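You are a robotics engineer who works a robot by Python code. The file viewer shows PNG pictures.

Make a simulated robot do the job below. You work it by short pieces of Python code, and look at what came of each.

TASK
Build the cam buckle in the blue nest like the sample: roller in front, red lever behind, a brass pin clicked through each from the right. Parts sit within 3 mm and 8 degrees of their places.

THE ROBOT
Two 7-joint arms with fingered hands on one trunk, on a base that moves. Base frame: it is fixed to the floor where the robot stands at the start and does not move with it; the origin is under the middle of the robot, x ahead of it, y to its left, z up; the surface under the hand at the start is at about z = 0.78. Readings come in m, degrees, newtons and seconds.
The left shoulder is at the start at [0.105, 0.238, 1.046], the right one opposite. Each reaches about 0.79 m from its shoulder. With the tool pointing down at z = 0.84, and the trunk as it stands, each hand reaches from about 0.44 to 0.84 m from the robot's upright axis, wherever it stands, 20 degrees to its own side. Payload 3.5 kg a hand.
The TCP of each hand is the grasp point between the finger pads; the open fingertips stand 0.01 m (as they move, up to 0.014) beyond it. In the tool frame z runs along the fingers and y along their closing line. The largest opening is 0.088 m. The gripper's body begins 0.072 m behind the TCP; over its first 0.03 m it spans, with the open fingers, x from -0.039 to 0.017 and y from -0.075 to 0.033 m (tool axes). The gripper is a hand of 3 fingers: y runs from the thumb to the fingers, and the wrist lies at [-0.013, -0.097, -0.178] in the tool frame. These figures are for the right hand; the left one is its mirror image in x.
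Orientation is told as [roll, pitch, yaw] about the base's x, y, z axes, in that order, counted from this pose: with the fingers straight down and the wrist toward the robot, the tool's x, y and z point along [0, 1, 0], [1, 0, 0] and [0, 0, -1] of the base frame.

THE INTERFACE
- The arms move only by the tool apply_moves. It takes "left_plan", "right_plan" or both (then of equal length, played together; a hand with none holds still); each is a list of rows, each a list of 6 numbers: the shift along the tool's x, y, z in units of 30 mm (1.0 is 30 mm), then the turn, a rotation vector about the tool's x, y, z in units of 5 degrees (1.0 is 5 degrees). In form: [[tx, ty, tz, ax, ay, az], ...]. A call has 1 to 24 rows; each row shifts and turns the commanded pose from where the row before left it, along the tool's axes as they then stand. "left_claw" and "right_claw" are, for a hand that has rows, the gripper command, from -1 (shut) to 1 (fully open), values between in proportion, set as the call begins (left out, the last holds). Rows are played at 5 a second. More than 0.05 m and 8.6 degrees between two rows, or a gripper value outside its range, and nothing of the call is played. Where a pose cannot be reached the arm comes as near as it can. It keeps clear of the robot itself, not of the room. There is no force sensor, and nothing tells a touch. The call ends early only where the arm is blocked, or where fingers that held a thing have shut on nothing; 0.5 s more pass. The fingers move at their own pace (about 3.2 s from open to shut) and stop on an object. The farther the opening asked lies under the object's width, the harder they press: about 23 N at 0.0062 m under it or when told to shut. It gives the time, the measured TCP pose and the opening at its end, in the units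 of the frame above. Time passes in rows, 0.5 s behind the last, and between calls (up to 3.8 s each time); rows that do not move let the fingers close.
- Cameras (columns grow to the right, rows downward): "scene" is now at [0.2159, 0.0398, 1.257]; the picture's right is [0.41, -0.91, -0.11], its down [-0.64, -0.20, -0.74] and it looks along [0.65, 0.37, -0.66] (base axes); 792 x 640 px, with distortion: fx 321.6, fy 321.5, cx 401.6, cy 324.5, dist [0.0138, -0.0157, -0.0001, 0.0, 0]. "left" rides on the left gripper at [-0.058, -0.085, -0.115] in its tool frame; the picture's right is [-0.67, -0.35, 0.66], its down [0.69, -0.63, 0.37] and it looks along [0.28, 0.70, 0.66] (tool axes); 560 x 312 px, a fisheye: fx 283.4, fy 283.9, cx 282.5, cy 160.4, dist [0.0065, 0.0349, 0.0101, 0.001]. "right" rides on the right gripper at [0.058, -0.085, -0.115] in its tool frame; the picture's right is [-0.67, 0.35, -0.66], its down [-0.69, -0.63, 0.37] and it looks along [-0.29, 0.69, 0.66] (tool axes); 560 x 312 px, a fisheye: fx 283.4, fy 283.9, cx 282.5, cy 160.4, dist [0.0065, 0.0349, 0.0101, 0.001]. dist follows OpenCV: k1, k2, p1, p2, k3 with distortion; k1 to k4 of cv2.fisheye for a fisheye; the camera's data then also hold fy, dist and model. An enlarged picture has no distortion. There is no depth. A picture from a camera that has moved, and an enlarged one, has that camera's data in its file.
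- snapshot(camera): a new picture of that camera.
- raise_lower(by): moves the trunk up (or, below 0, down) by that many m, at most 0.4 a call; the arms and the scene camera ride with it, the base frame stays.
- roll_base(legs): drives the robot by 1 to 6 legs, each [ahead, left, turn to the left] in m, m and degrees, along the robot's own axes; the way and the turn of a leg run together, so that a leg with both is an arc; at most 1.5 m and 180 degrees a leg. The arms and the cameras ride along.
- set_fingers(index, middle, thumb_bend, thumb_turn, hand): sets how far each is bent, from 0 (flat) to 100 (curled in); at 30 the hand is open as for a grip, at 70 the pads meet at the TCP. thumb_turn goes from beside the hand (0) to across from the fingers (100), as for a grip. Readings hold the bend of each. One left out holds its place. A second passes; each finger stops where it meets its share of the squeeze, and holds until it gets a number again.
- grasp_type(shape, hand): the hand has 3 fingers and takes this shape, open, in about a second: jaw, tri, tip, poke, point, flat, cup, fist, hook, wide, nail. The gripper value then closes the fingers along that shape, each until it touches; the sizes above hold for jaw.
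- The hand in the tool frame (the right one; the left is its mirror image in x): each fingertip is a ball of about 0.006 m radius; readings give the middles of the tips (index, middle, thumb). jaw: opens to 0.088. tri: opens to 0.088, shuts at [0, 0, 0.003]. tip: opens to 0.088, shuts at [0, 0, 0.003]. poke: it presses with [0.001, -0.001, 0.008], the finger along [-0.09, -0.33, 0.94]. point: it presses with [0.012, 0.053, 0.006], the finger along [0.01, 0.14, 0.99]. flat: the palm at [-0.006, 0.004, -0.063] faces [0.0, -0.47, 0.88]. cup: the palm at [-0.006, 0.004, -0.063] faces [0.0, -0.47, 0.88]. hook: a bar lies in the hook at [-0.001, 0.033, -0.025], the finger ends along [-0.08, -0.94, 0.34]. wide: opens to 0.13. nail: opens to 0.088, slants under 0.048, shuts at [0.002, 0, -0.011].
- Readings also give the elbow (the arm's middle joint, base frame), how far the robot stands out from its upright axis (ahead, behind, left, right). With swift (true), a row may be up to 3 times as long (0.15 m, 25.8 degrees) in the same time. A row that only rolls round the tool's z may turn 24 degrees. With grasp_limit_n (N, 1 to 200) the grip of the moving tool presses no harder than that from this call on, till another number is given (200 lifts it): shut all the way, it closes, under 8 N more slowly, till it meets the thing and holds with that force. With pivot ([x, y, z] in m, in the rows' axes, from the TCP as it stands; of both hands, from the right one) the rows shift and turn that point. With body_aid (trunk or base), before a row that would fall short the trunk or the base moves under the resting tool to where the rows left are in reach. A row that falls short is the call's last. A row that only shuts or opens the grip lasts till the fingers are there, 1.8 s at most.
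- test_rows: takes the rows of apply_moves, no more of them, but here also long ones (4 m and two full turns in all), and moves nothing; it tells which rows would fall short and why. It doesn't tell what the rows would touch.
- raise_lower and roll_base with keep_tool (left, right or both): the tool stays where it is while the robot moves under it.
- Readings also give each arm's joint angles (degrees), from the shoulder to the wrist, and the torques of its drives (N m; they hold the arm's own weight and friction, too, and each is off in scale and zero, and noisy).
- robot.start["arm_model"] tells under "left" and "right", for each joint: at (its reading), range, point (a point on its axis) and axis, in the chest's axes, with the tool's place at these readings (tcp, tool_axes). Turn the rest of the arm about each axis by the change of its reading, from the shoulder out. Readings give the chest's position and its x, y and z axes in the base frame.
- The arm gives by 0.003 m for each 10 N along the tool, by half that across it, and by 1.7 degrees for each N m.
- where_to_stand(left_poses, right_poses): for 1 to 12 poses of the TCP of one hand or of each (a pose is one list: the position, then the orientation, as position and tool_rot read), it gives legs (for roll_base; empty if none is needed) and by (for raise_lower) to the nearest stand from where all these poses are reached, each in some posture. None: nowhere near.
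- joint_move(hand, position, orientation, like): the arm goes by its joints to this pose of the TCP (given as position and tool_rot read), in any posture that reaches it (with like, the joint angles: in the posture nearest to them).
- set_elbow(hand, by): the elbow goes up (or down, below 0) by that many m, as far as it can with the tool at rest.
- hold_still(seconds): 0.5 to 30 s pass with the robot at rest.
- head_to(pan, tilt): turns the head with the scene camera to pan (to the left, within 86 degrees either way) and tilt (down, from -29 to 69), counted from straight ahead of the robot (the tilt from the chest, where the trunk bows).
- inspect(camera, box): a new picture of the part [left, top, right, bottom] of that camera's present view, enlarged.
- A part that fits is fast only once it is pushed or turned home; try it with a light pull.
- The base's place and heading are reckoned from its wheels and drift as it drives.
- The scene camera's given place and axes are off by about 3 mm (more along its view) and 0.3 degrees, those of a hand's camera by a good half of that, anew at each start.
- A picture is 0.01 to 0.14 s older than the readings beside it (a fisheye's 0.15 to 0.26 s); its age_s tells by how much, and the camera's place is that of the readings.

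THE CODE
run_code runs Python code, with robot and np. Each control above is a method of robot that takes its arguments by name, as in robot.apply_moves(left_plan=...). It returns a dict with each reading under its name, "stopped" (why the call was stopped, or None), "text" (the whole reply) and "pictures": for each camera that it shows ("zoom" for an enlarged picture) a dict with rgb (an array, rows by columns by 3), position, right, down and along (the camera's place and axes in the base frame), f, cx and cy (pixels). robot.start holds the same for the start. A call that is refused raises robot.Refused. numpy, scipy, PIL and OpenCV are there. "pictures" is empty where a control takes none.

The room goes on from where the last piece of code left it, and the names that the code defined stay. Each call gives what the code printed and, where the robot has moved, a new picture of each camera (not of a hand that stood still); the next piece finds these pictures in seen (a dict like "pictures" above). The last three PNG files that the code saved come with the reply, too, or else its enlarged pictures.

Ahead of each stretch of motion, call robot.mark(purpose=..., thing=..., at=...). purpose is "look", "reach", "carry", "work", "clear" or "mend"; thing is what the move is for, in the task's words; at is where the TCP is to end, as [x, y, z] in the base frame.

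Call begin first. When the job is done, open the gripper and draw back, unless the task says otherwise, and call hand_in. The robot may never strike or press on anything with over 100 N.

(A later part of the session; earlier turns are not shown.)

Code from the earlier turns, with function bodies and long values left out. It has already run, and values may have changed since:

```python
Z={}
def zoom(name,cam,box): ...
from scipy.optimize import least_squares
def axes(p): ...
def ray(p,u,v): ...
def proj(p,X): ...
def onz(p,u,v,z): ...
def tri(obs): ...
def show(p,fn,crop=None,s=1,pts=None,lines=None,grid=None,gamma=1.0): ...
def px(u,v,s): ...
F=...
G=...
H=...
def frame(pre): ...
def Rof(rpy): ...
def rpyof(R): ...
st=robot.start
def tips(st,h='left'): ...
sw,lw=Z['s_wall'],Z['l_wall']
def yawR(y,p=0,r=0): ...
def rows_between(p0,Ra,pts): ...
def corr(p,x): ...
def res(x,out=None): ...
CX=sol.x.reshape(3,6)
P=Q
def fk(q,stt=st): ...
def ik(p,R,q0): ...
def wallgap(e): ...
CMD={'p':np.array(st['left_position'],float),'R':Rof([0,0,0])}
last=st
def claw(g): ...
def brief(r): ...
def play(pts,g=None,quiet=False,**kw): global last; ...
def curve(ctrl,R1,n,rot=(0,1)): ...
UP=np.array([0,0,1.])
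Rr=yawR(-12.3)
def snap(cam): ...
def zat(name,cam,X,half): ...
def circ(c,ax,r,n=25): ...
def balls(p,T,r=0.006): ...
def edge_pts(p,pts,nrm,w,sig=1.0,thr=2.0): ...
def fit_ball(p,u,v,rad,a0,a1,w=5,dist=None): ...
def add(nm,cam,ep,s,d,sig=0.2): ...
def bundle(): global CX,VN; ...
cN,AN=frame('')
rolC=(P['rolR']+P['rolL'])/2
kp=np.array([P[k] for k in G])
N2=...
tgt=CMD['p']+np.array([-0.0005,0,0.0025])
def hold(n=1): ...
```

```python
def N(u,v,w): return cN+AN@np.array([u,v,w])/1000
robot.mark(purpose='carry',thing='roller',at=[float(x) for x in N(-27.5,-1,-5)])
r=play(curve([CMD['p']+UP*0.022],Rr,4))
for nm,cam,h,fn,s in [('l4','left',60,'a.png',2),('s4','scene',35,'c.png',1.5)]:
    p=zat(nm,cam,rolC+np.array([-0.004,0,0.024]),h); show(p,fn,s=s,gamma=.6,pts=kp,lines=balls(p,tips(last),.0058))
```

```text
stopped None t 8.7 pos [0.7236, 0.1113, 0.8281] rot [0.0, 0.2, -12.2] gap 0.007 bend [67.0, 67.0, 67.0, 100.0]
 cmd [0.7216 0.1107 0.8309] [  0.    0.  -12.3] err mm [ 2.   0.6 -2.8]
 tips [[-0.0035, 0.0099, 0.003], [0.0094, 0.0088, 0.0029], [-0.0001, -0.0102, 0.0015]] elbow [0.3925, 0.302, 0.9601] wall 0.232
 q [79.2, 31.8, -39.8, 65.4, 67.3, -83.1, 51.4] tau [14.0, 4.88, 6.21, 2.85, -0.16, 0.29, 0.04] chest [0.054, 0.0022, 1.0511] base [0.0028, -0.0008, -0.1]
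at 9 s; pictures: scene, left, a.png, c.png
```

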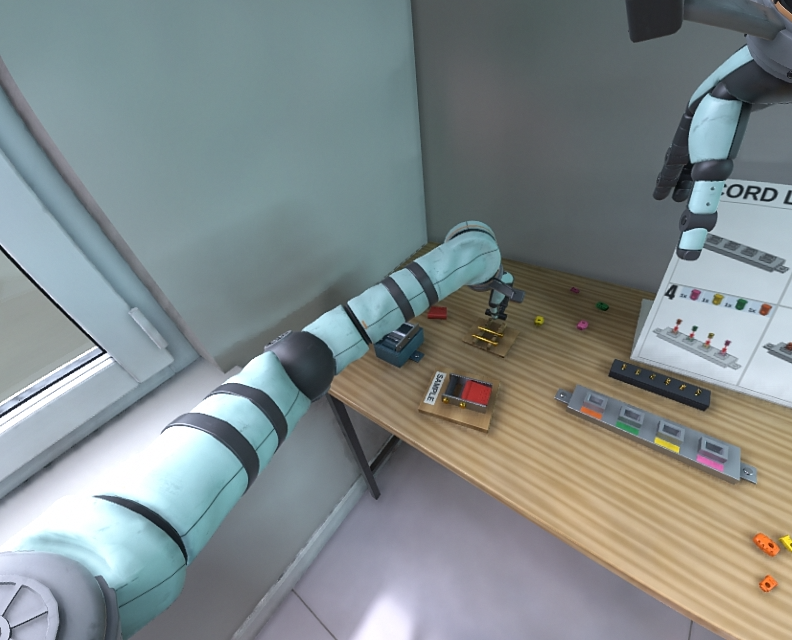

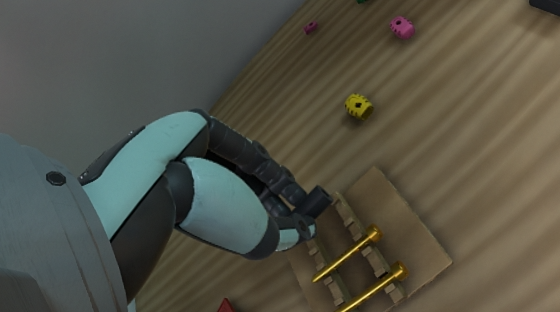

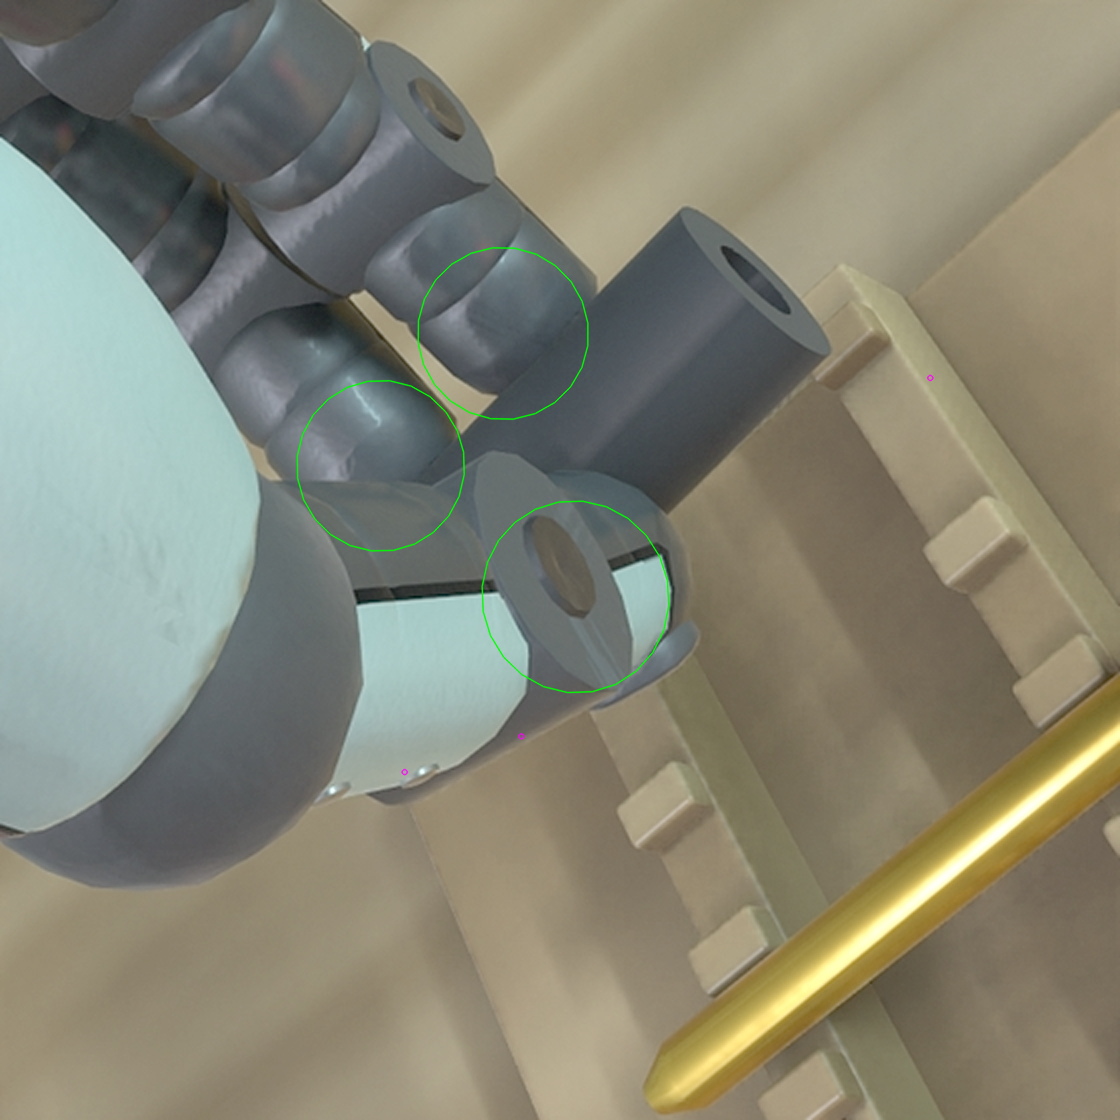

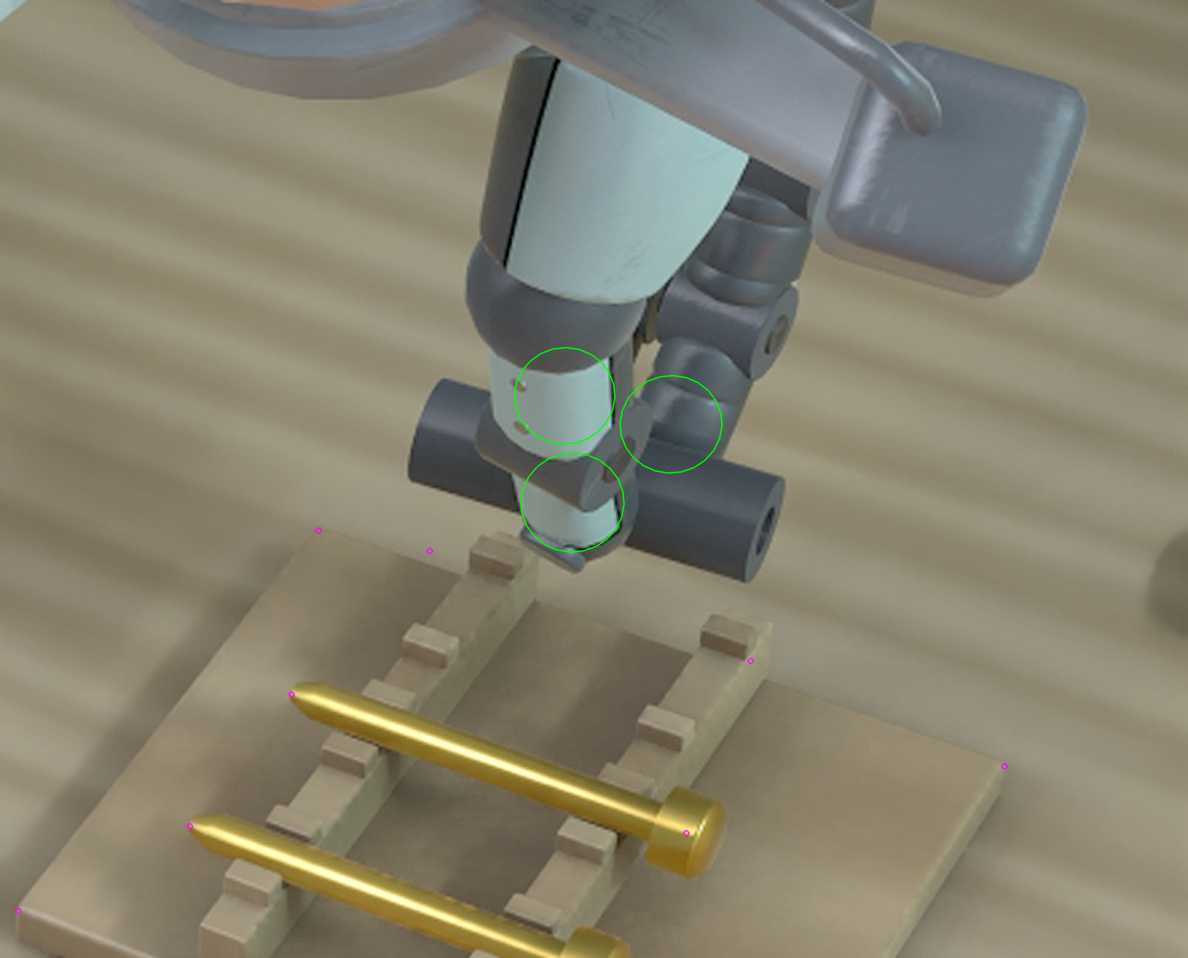

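```python
lc0=st['pictures']['left'];Rs=Rof(st['left_tool_rot']);MT=Rs.T@(lc0['position']-np.array(st['left_position']));MR=Rs.T@axes(lc0)
def tcp_from(praw):
    R=axes(praw)@MR.T; return np.array(praw['position'])-R@MT,R
for n in ['l1','l2','l3','l4']: a,b=tcp_from(Z[n+'_raw']);print(n,a,rpyof(b).round(2))
a,b=tcp_from(Z['l4_raw']);X,e=tri([(Z['l4'],*px(756,280,2)),(Z['s4'],*px(766,529,1.5))]);print('right end in tool',(X-a)@b*1000,e)
CMD['p']=CMD['p']+np.array([0.0012,0,-0.0012])
RN=yawR(-12.33)
tgt=N(-27.5,-1,19)
pts=curve([CMD['p']+UP*0.055,tgt+UP*0.04,tgt],RN,12)
print([((q[0]-cN)@AN*1000).round(0).tolist() for q in pts])
r=play(pts)
def frame_lines():
    L=[]
    for s in(-1,1):
        L.append(np.array([N(-36.2,s*21.2,0),N(36.2,s*21.2,0),N(36.2,s*23.8,0),N(-36.2,s*23.8,0),N(-36.2,s*21.2,0)]))
    for u in(-27.45,0.6):
        for v in(-23.8,21.2): L.append(circ(N(u,v,-9.5),AN[:,1],.0033))
    return L
def views(tag,X,lines=(),hl=65,hr=30,hs=33,cams='lrs',grid=None,ball=False):
    for c_,cam,h,fn,s in [('l','left',hl,'a.png',2),('r','right',hr,'b.png',2),('s','scene',hs,'c.png',1.5)]:
        if c_ in cams:
            p=zat(c_+tag,cam,X,h); show(p,fn,s=s,gamma=.6,lines=list(lines)+(balls(p,tips(last),.0058) if ball else []),grid=grid)
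    if 'l' in cams:
        a,b=tcp_from(Z['l'+tag+'_raw']);print('settled',a,rpyof(b).round(2),'-cmd',((a-CMD['p'])*1000).round(1))
views('5',N(-20,-5,5),frame_lines())
```

```text
l1 [0.7205 0.1127 0.834 ] [ -0.08   0.3  -12.4 ]
l2 [0.7228 0.1105 0.8054] [  0.03   0.32 -12.35]
l3 [0.7234 0.1108 0.8082] [  0.06   0.24 -12.37]
l4 [0.723  0.1092 0.8299] [ -0.04   0.31 -12.42]
right end in tool [-17.1659   1.9965   8.6756] [0.15, 0.15]
[[144.0, -137.0, -1.0], [140.0, -134.0, 9.0], [128.0, -124.0, 21.0], [109.0, -109.0, 31.0], [87.0, -92.0, 38.0], [62.0, -72.0, 42.0], [37.0, -52.0, 43.0], [14.0, -34.0, 42.0], [-6.0, -18.0, 38.0], [-20.0, -7.0, 32.0], [-27.0, -2.0, 23.0], [-27.0, -1.0, 19.0]]
stopped stopped in row 7 (left hand): the held thing left the tool; the commanded pose is now the measured one t 10.7 pos [0.6451, 0.2046, 0.8781] rot [-0.1, 0.0, -12.3] gap 0.0 bend [70.0, 71.0, 70.0, 100.0]
 cmd [0.5837 0.2807 0.8543] [  0.     0.   -12.33] err mm [ 61.4 -76.1  23.8]
 tips [[-0.0059, 0.0025, 0.0033], [0.009, 0.0017, 0.0041], [-0.0006, -0.005, 0.0024]] elbow [0.3413, 0.4073, 0.9642] wall 0.141
 q [68.3, 52.1, -32.1, 94.7, 80.9, -95.5, 60.1] tau [11.44, 6.42, 7.86, 1.79, -0.16, 0.21, 0.05] chest [0.054, 0.0024, 1.0511] base [0.0028, -0.0008, -0.1]
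settled [0.6461 0.2036 0.8802] [ -0.01  -0.07 -12.29] -cmd [ 62.4 -77.2  25.9]
at 12 s; pictures: scene, left, a.png, b.png, c.png
```

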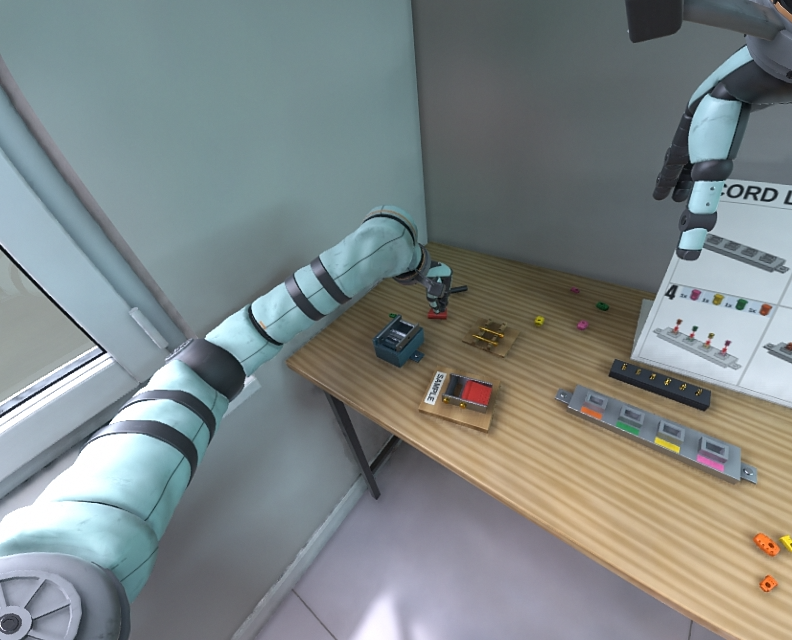

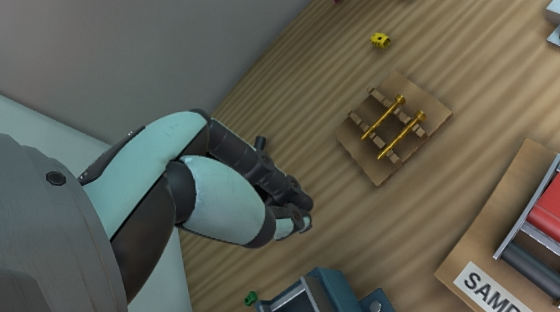

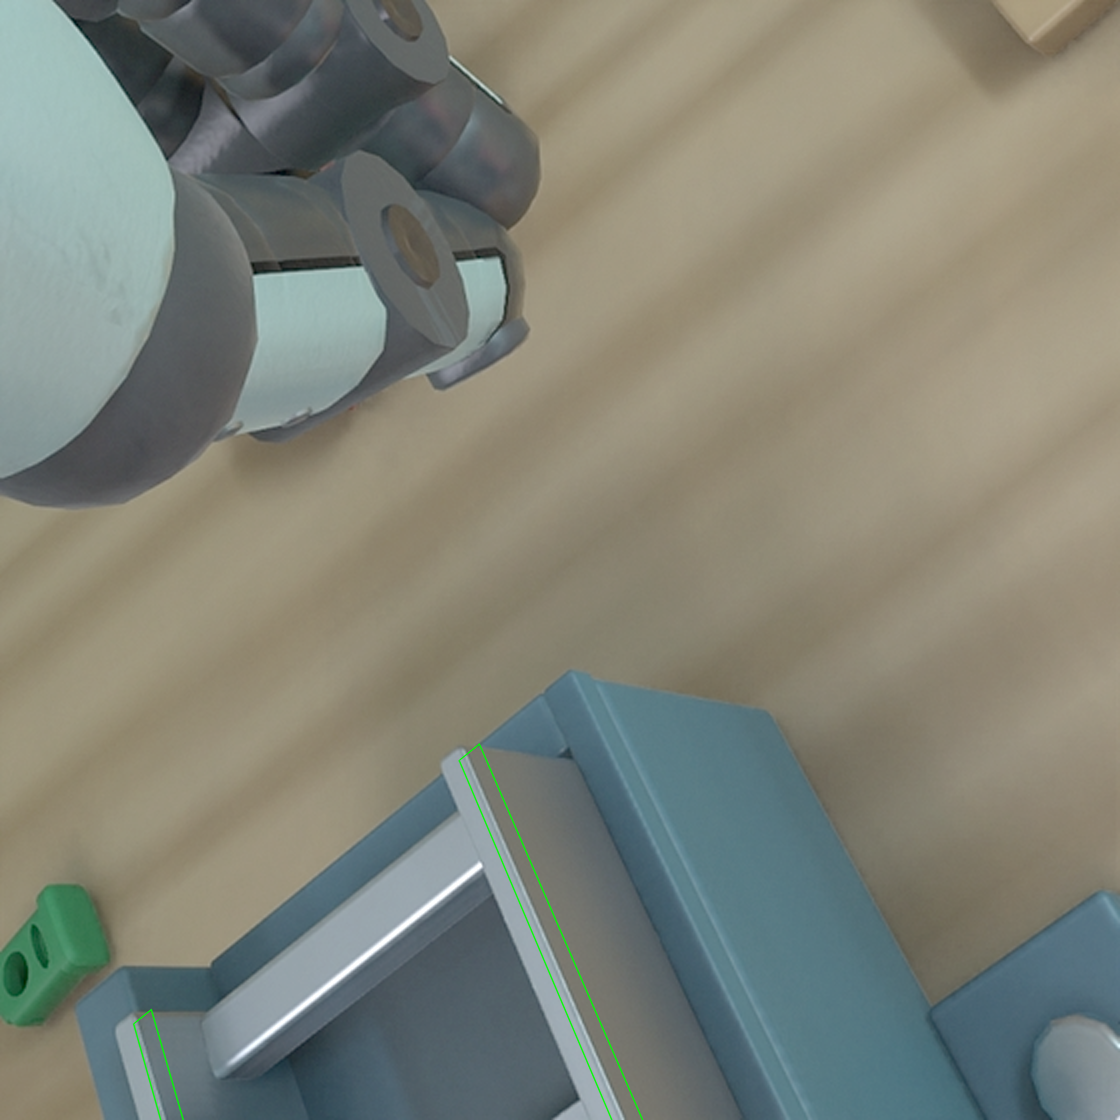

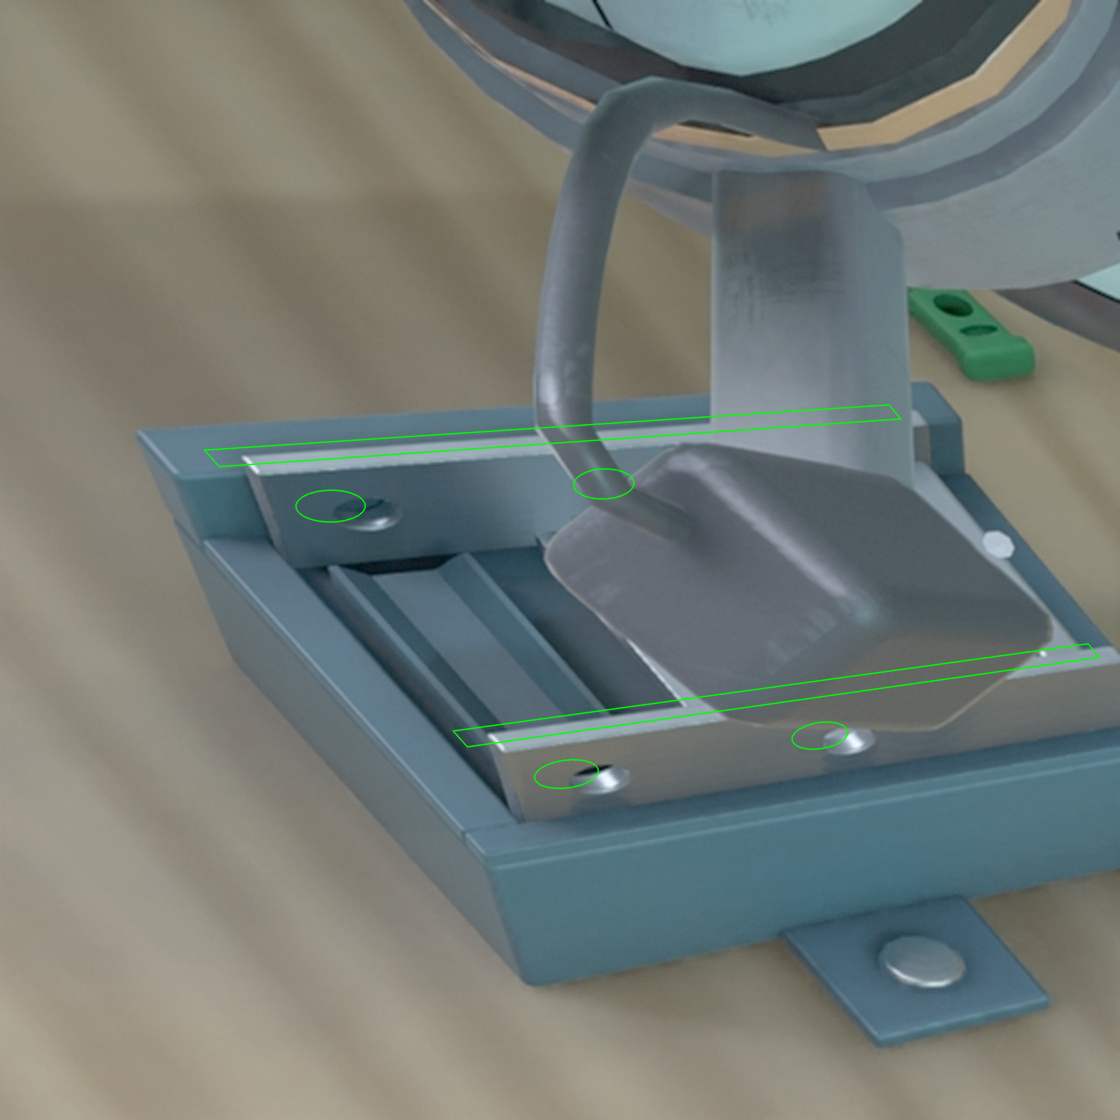

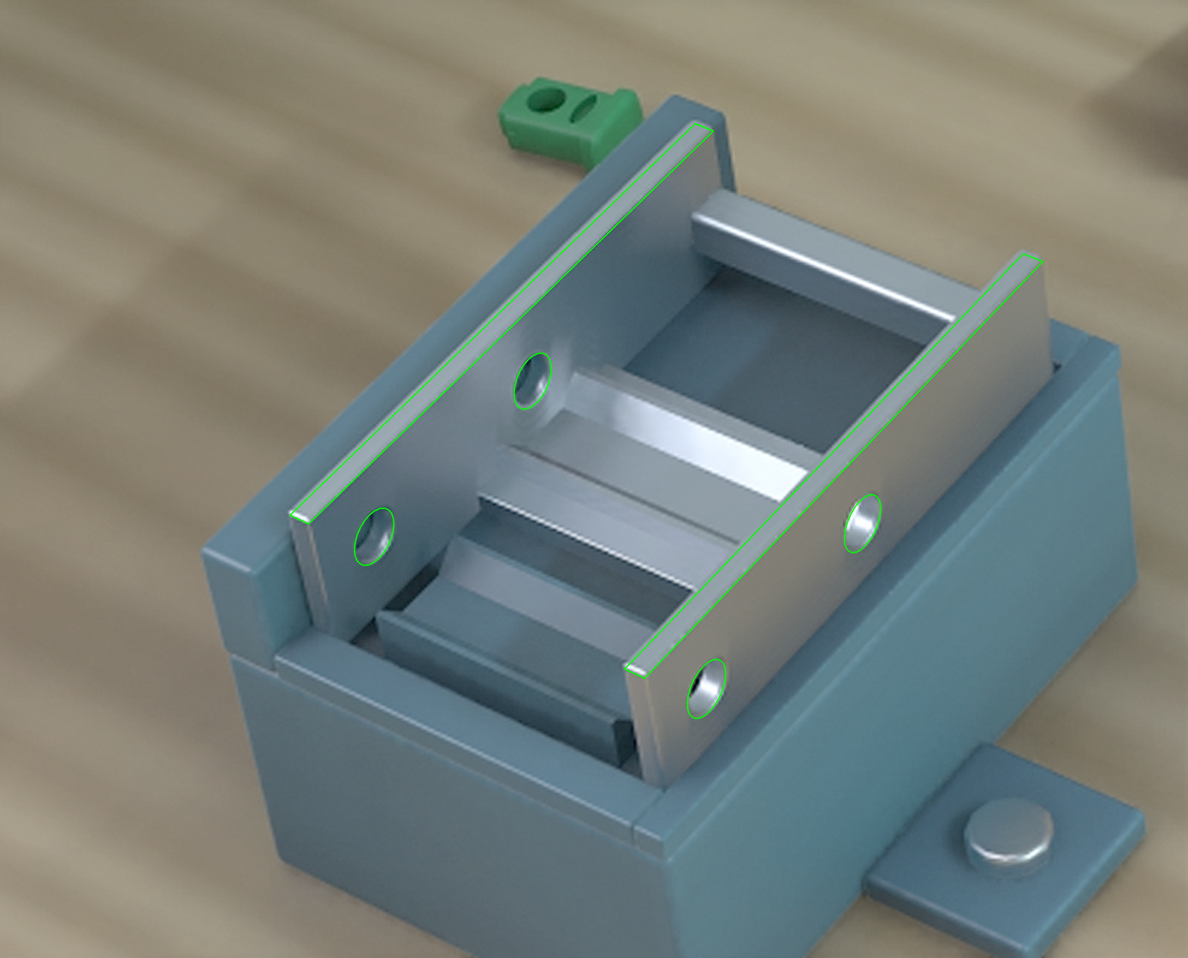

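```python
CMD['p']=(np.array(last['left_position'])+tcp_from(Z['l5_raw'])[0])/2;CMD['R']=Rof([-0.05,0,-12.3])
sc=corr(snap('scene')['pictures']['scene'],CX[2]);X=onz(sc,457,290,0.7875);print(X)
kp=np.array([P[k] for k in list(G)+list(H)])
p=zat('s6','scene',(X+P['tailR'])/2,35);show(p,'a.png',s=1.5,gamma=.6,pts=kp)
p=zat('r6','right',(X+P['tailR'])/2,40);show(p,'b.png',s=2,gamma=.6,pts=kp)
p=zat('l6','left',X,40);show(p,'c.png',s=2,gamma=.6,pts=kp)
```

```text
[0.8271 0.2247 0.7875]
at 12 s; pictures: a.png, b.png, c.png
```

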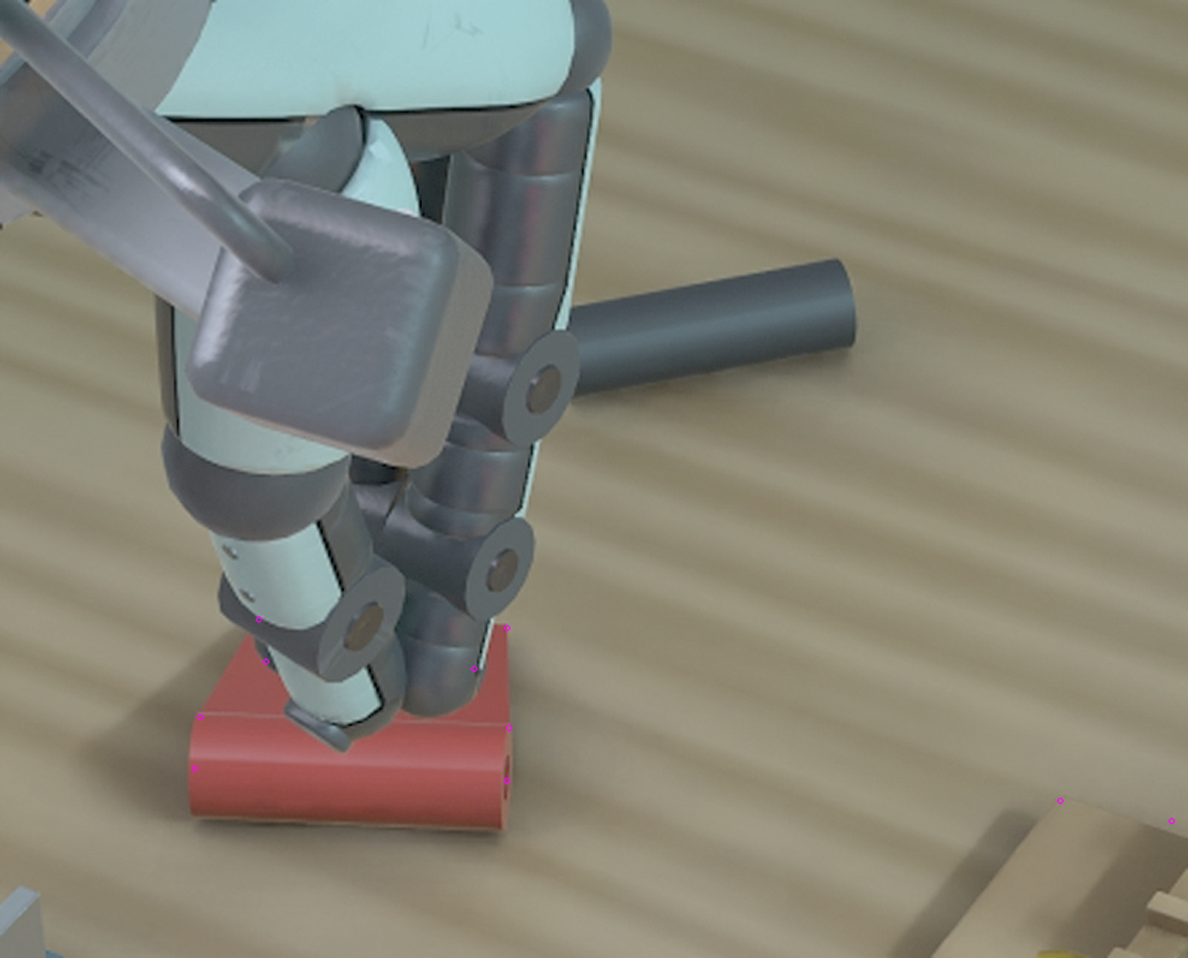

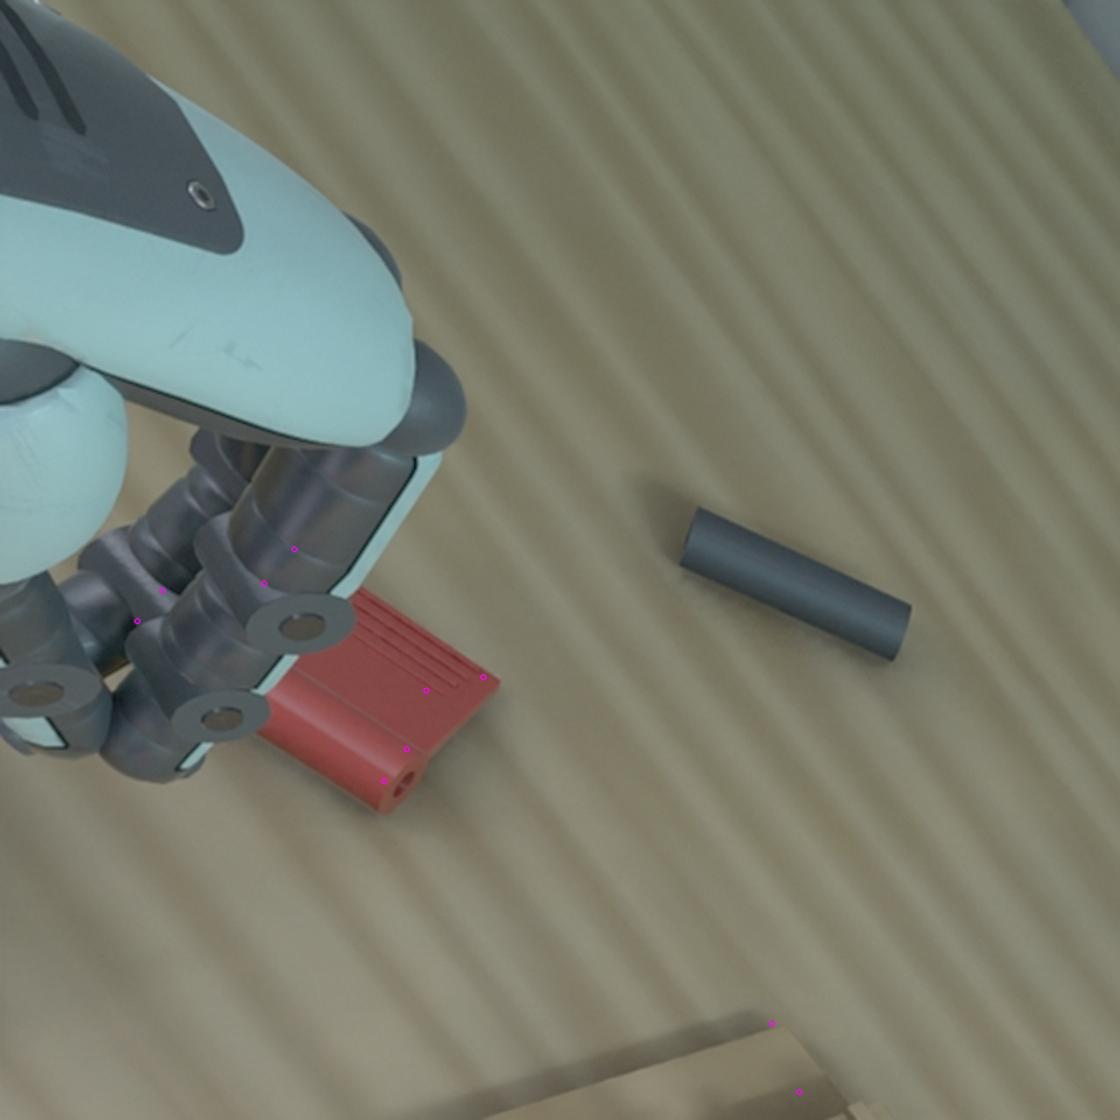

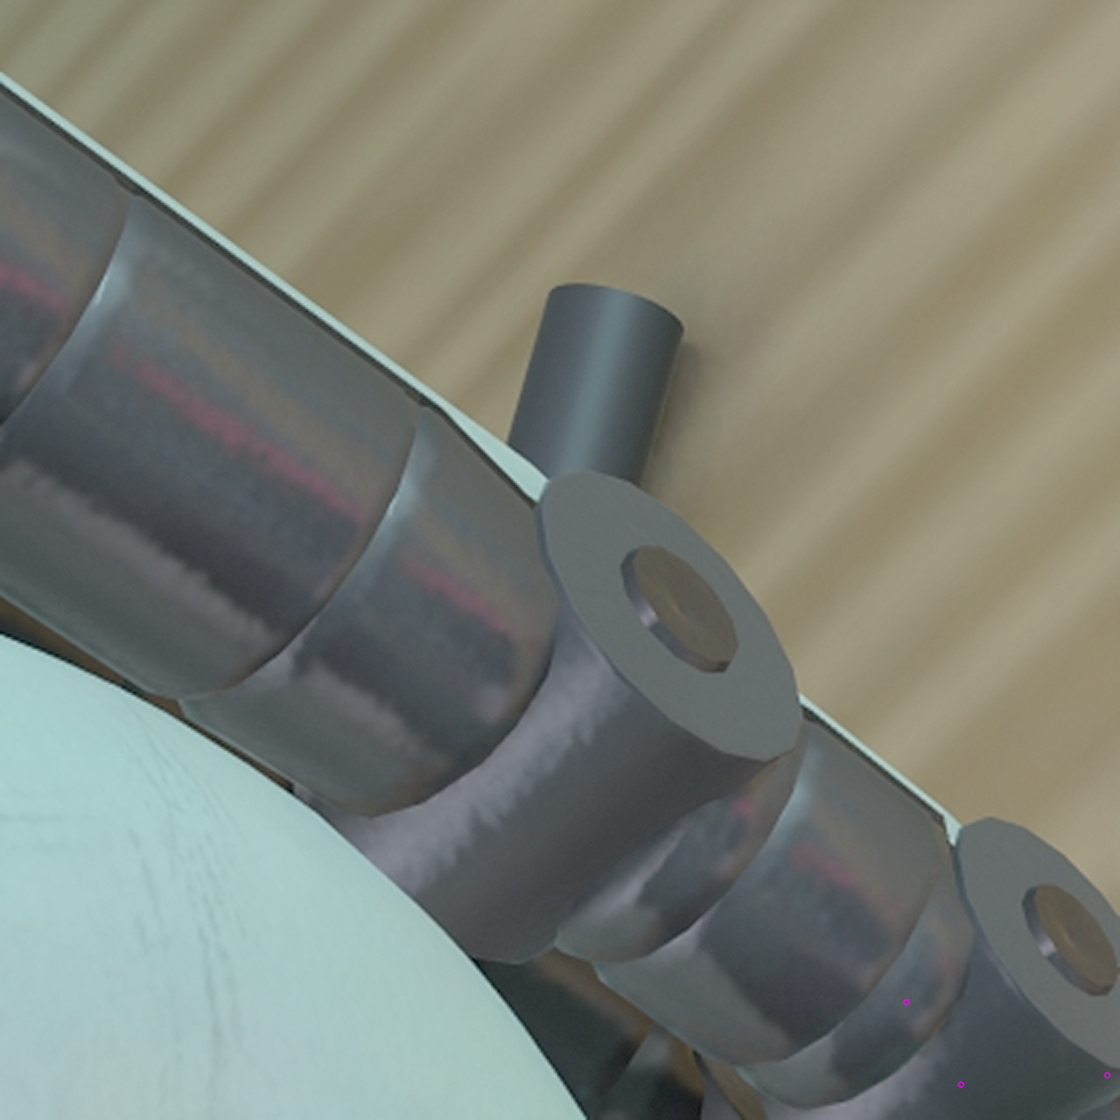

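```python
def register(p,d,s,sig_t=1.0,sig_r=0.12,pivot=None):
    X=np.array([P[k] if isinstance(k,str) else k for k,_ in d]);uv=np.array([px(*v,s) for _,v in d])
    dist=np.linalg.norm(X-p['position'],axis=1)[:,None]
    f=lambda x:np.r_[((proj(corr(p,x),X)-uv)*dist/p['f']*1000/0.15).ravel(),x[:3]/sig_t,x[3:]/sig_r]
    x=least_squares(f,np.zeros(6)).x; print('reg',x.round(2),'res mm',(f(x)[:-6]*.15).round(2)); return corr(p,x)
r6=register(Z['r6'],[('tailR',(500,681)),('seamR',(424,752)),('boreR',(404,785)),('bBL',(788,1026))],2)
s6=register(Z['s6'],[('tailR',(509,625)),('seamR',(510,727)),('boreR',(507,780)),('seamL',(201,713))],1.5)
print(tri([(r6,*px(901,632,2)),(s6,*px(845,302,1.5))]))
ZT=0.7815
a=onz(r6,*px(901,632,2),ZT+.006);b=onz(r6,*px(691,537,2),ZT+.006);print(a,b,np.linalg.norm(a-b),np.degrees(np.arctan2(*(b-a)[[1,0]]))-90)
a2=onz(s6,*px(845,302,1.5),ZT+.006);b2=onz(s6,*px(575,352,1.5),ZT+.006);print(a2,b2,np.degrees(np.arctan2(*(b2-a2)[[1,0]]))-90)
rolC=(a+b)/2;yawro=np.degrees(np.arctan2(*(b-a)[[1,0]]))-90
way=[(rolC+UP*.03,yawR(yawro)),(rolC-UP*.011,yawR(yawro))]
print(robot.test_rows(left_plan=rows_between(CMD['p'],CMD['R'],way))['text'])
print(robot.where_to_stand(left_poses=[[*map(float,rolC-UP*.011),0,0,float(yawro)],[*map(float,rolC+UP*.04),0,0,float(yawro)],[.584,.282,.82,0,0,-12]])['text'])
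for n,d in [('l3',[(739,289),(541,576),(428,107)]),('l4',[(756,280),(559,566),(436,108)])]:
    p=Z[n+'_raw'];print(n,[np.round((np.array(px(*uv,2))-[p['cx'],p['cy']])/p['f']*150,2) for uv in d])
```

```text
reg [-1.19 -0.05 -0.8  -0.01 -0.15  0.03] res mm [ 0.18 -0.03  0.24  0.21 -0.41 -0.12 -0.03 -0.06]
reg [ 0.13 -0.16  0.26 -0.04 -0.02 -0.1 ] res mm [-0.12  0.13 -0.   -0.15  0.09 -0.16  0.03  0.18]
(array([0.8381, 0.2038, 0.7895]), [0.06, 0.06])
[0.8399 0.2046 0.7875] [0.8182 0.2383 0.7875] 0.04009851333621958 32.78021112582668
[0.8409 0.2046 0.7875] [0.8193 0.2379 0.7875] 32.88155516434425
left hand would fall short: row 1, 2 (row 1: the arm is stretched; short by 0.039 m and 9.0 degrees; the last pose is in reach with the trunk moved by -0.1 m; with body_aid the robot looks for a place from which the rows are in reach)
left fingertips at the last pose, as now bent (base frame): [[0.836, 0.218, 0.772], [0.826, 0.231, 0.773], [0.826, 0.219, 0.774]]
legs: [[0.15, 0.0, 0.0]]
by: -0.1
l3 [array([23.1 , 17.63]), array([10.89, 35.33]), array([3.92, 6.4 ])]
l4 [array([22.98, 17.61]), array([10.83, 35.26]), array([3.24, 7.  ])]
at 12 s; pictures: scene
```

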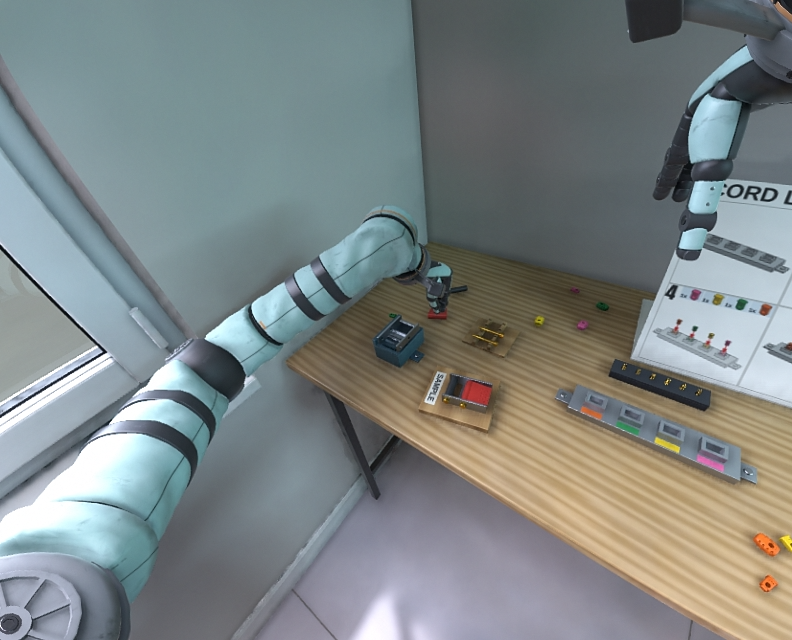

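```python
rolC=(a+b)/2+np.array([.0005,0,0])
for sh in ([.085,-.06,0],[.10,-.06,0]):
    sh=np.array(sh)
    way=[(rolC+UP*.03,yawR(yawro)),(rolC-UP*.013,yawR(yawro)),(rolC+UP*.06,yawR(yawro)),(N(-27,0,20),RN),(N(-27,0,-20),RN),(N(-27,0,30),RN),([.737,.243,.77],yawR(12.5)),(N(15,0,20),yawR(-12.3,-14)),(N(15,0,-15),yawR(-12.3,-14)),([.665,.099,.80],RN),(N(-27,-80,-8),RN),(N(-27,-25,-8),RN)]
    print(robot.test_rows(left_plan=rows_between(CMD['p'],CMD['R'],[(np.array(p)-sh,R) for p,R in way]))['text'])
p=zoom('s_base','scene',[330,440,700,640]); show(p,'a.png',gamma=.7,grid=50)
print(st['chest position'],st['stands out'])
print([onz(sw,*px(*uv,1.3),z) for uv in [(760,772),(870,828),(710,793)] for z in (0.05,0.25)])
```

```text
every row is in reach
left fingertips at the last pose, as now bent (base frame): [[0.496, 0.311, 0.822], [0.499, 0.326, 0.823], [0.491, 0.318, 0.824]]
every row is in reach
left fingertips at the last pose, as now bent (base frame): [[0.481, 0.311, 0.822], [0.484, 0.326, 0.823], [0.476, 0.318, 0.824]]
[0.0527, 0.001, 1.0521] [0.576, 0.236, 0.573, 0.382]
[array([0.2249, 0.1863, 0.05  ]), array([0.2234, 0.162 , 0.25  ]), array([0.2382, 0.0043, 0.05  ]), array([0.2345, 0.0102, 0.25  ]), array([0.1692, 0.2521, 0.05  ]), array([0.1769, 0.2169, 0.25  ])]
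at 12 s; pictures: scene, a.png
```

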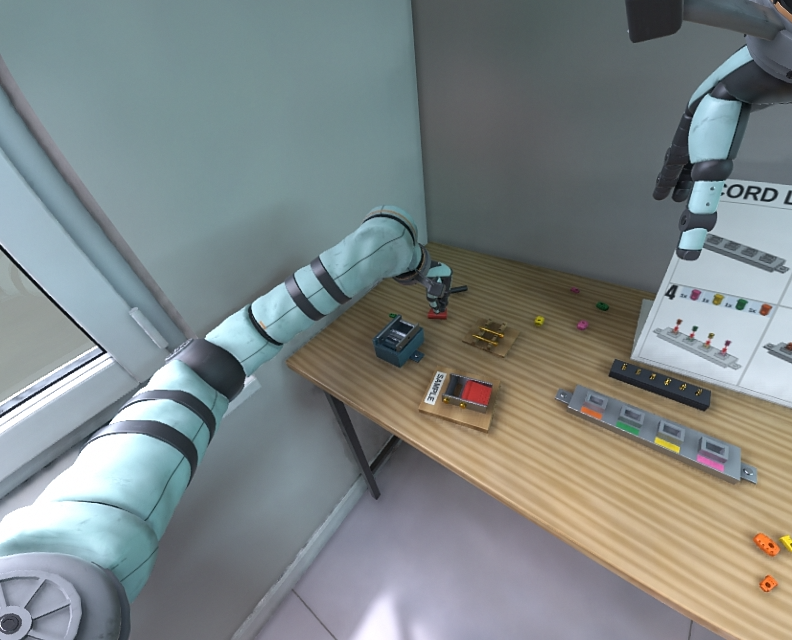

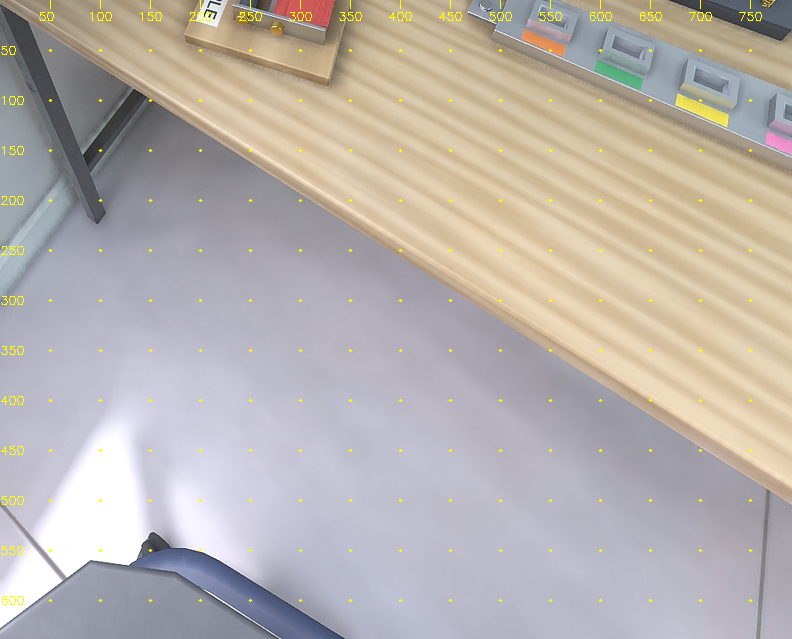

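```python
robot.mark(purpose='mend',thing='roller',at=[float(x) for x in rolC-UP*.008])
r=robot.roll_base(legs=[[0.095,-0.06,0]]); print(r['stopped'],r['robot x, y, heading'],r['left_position'],r['left_tool_rot']); ra=r
r=robot.grasp_type(shape='nail',hand='left'); last=r; print(r['text'])
p=zat('s7n','scene',N(0,0,-10),36);show(p,'a.png',s=1.5,gamma=.6,lines=frame_lines())
p=zat('s7k','scene',P['head2']+[0,.02,0],40);show(p,'b.png',s=1.5,gamma=.6,pts=kp)
p=zat('s7r','scene',(rolC+P['boreR'])/2,50);show(p,'c.png',s=1.5,gamma=.6,pts=np.r_[kp,[a,b]],lines=balls(p,tips(last)))
```

```text
None [0.0956, -0.0612, 0.0] [0.7415, 0.143, 0.8794] [-0.1, 0.0, -12.3]
time_s: 14.6
left_position: [0.741, 0.1437, 0.8781]
left_tool_rot: [-0.1, 0.0, -12.3]
left_finger_gap: 0.0788
left_shape: nail
left_bend: [33.0, 92.0, 35.0, 98.0]
left_fingertips: [[-0.0019, 0.0445, 0.0034], [0.0088, -0.0037, -0.0379], [0.0003, -0.047, 0.0017]]
left_joint angles: [68.3, 52.0, -32.1, 94.6, 80.9, -95.4, 60.1]
left_joint torques: [11.53, 5.48, 7.45, 1.57, -0.18, 0.24, 0.02]
left_elbow: [0.4363, 0.351, 0.9676]
right_position: [0.6073, -0.1023, 1.1309]
right_tool_rot: [-0.1, 0.3, 0.0]
right_finger_gap: 0.0877
right_shape: jaw
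right_bend: [30.0, 30.0, 30.0, 97.0]
right_fingertips: [[0.005, 0.0487, 0.0026], [-0.009, 0.0496, 0.0034], [0.0003, -0.0504, 0.0017]]
right_joint angles: [140.3, 54.8, -81.2, 99.6, -120.5, 106.7, -138.3]
right_joint torques: [10.49, 2.44, 4.62, -2.88, -0.39, -0.23, 0.07]
right_elbow: [0.4211, -0.3839, 1.2601]
trunk travel left (down, up): [-0.136, 0.318]
robot x, y, heading: [0.0954, -0.061, 0.0]
stands out: [0.698, 0.251, 0.489, 0.382]
chest position: [0.1499, -0.0591, 1.0525]
chest axes: [[0.9636, 0.0001, -0.2673], [-0.0002, 1.0, -0.0006], [0.2673, 0.0006, 0.9636]]
head pan, tilt: [25.0, 27.5]
at 15 s; pictures: scene, right, left, a.png, b.png, c.png
```

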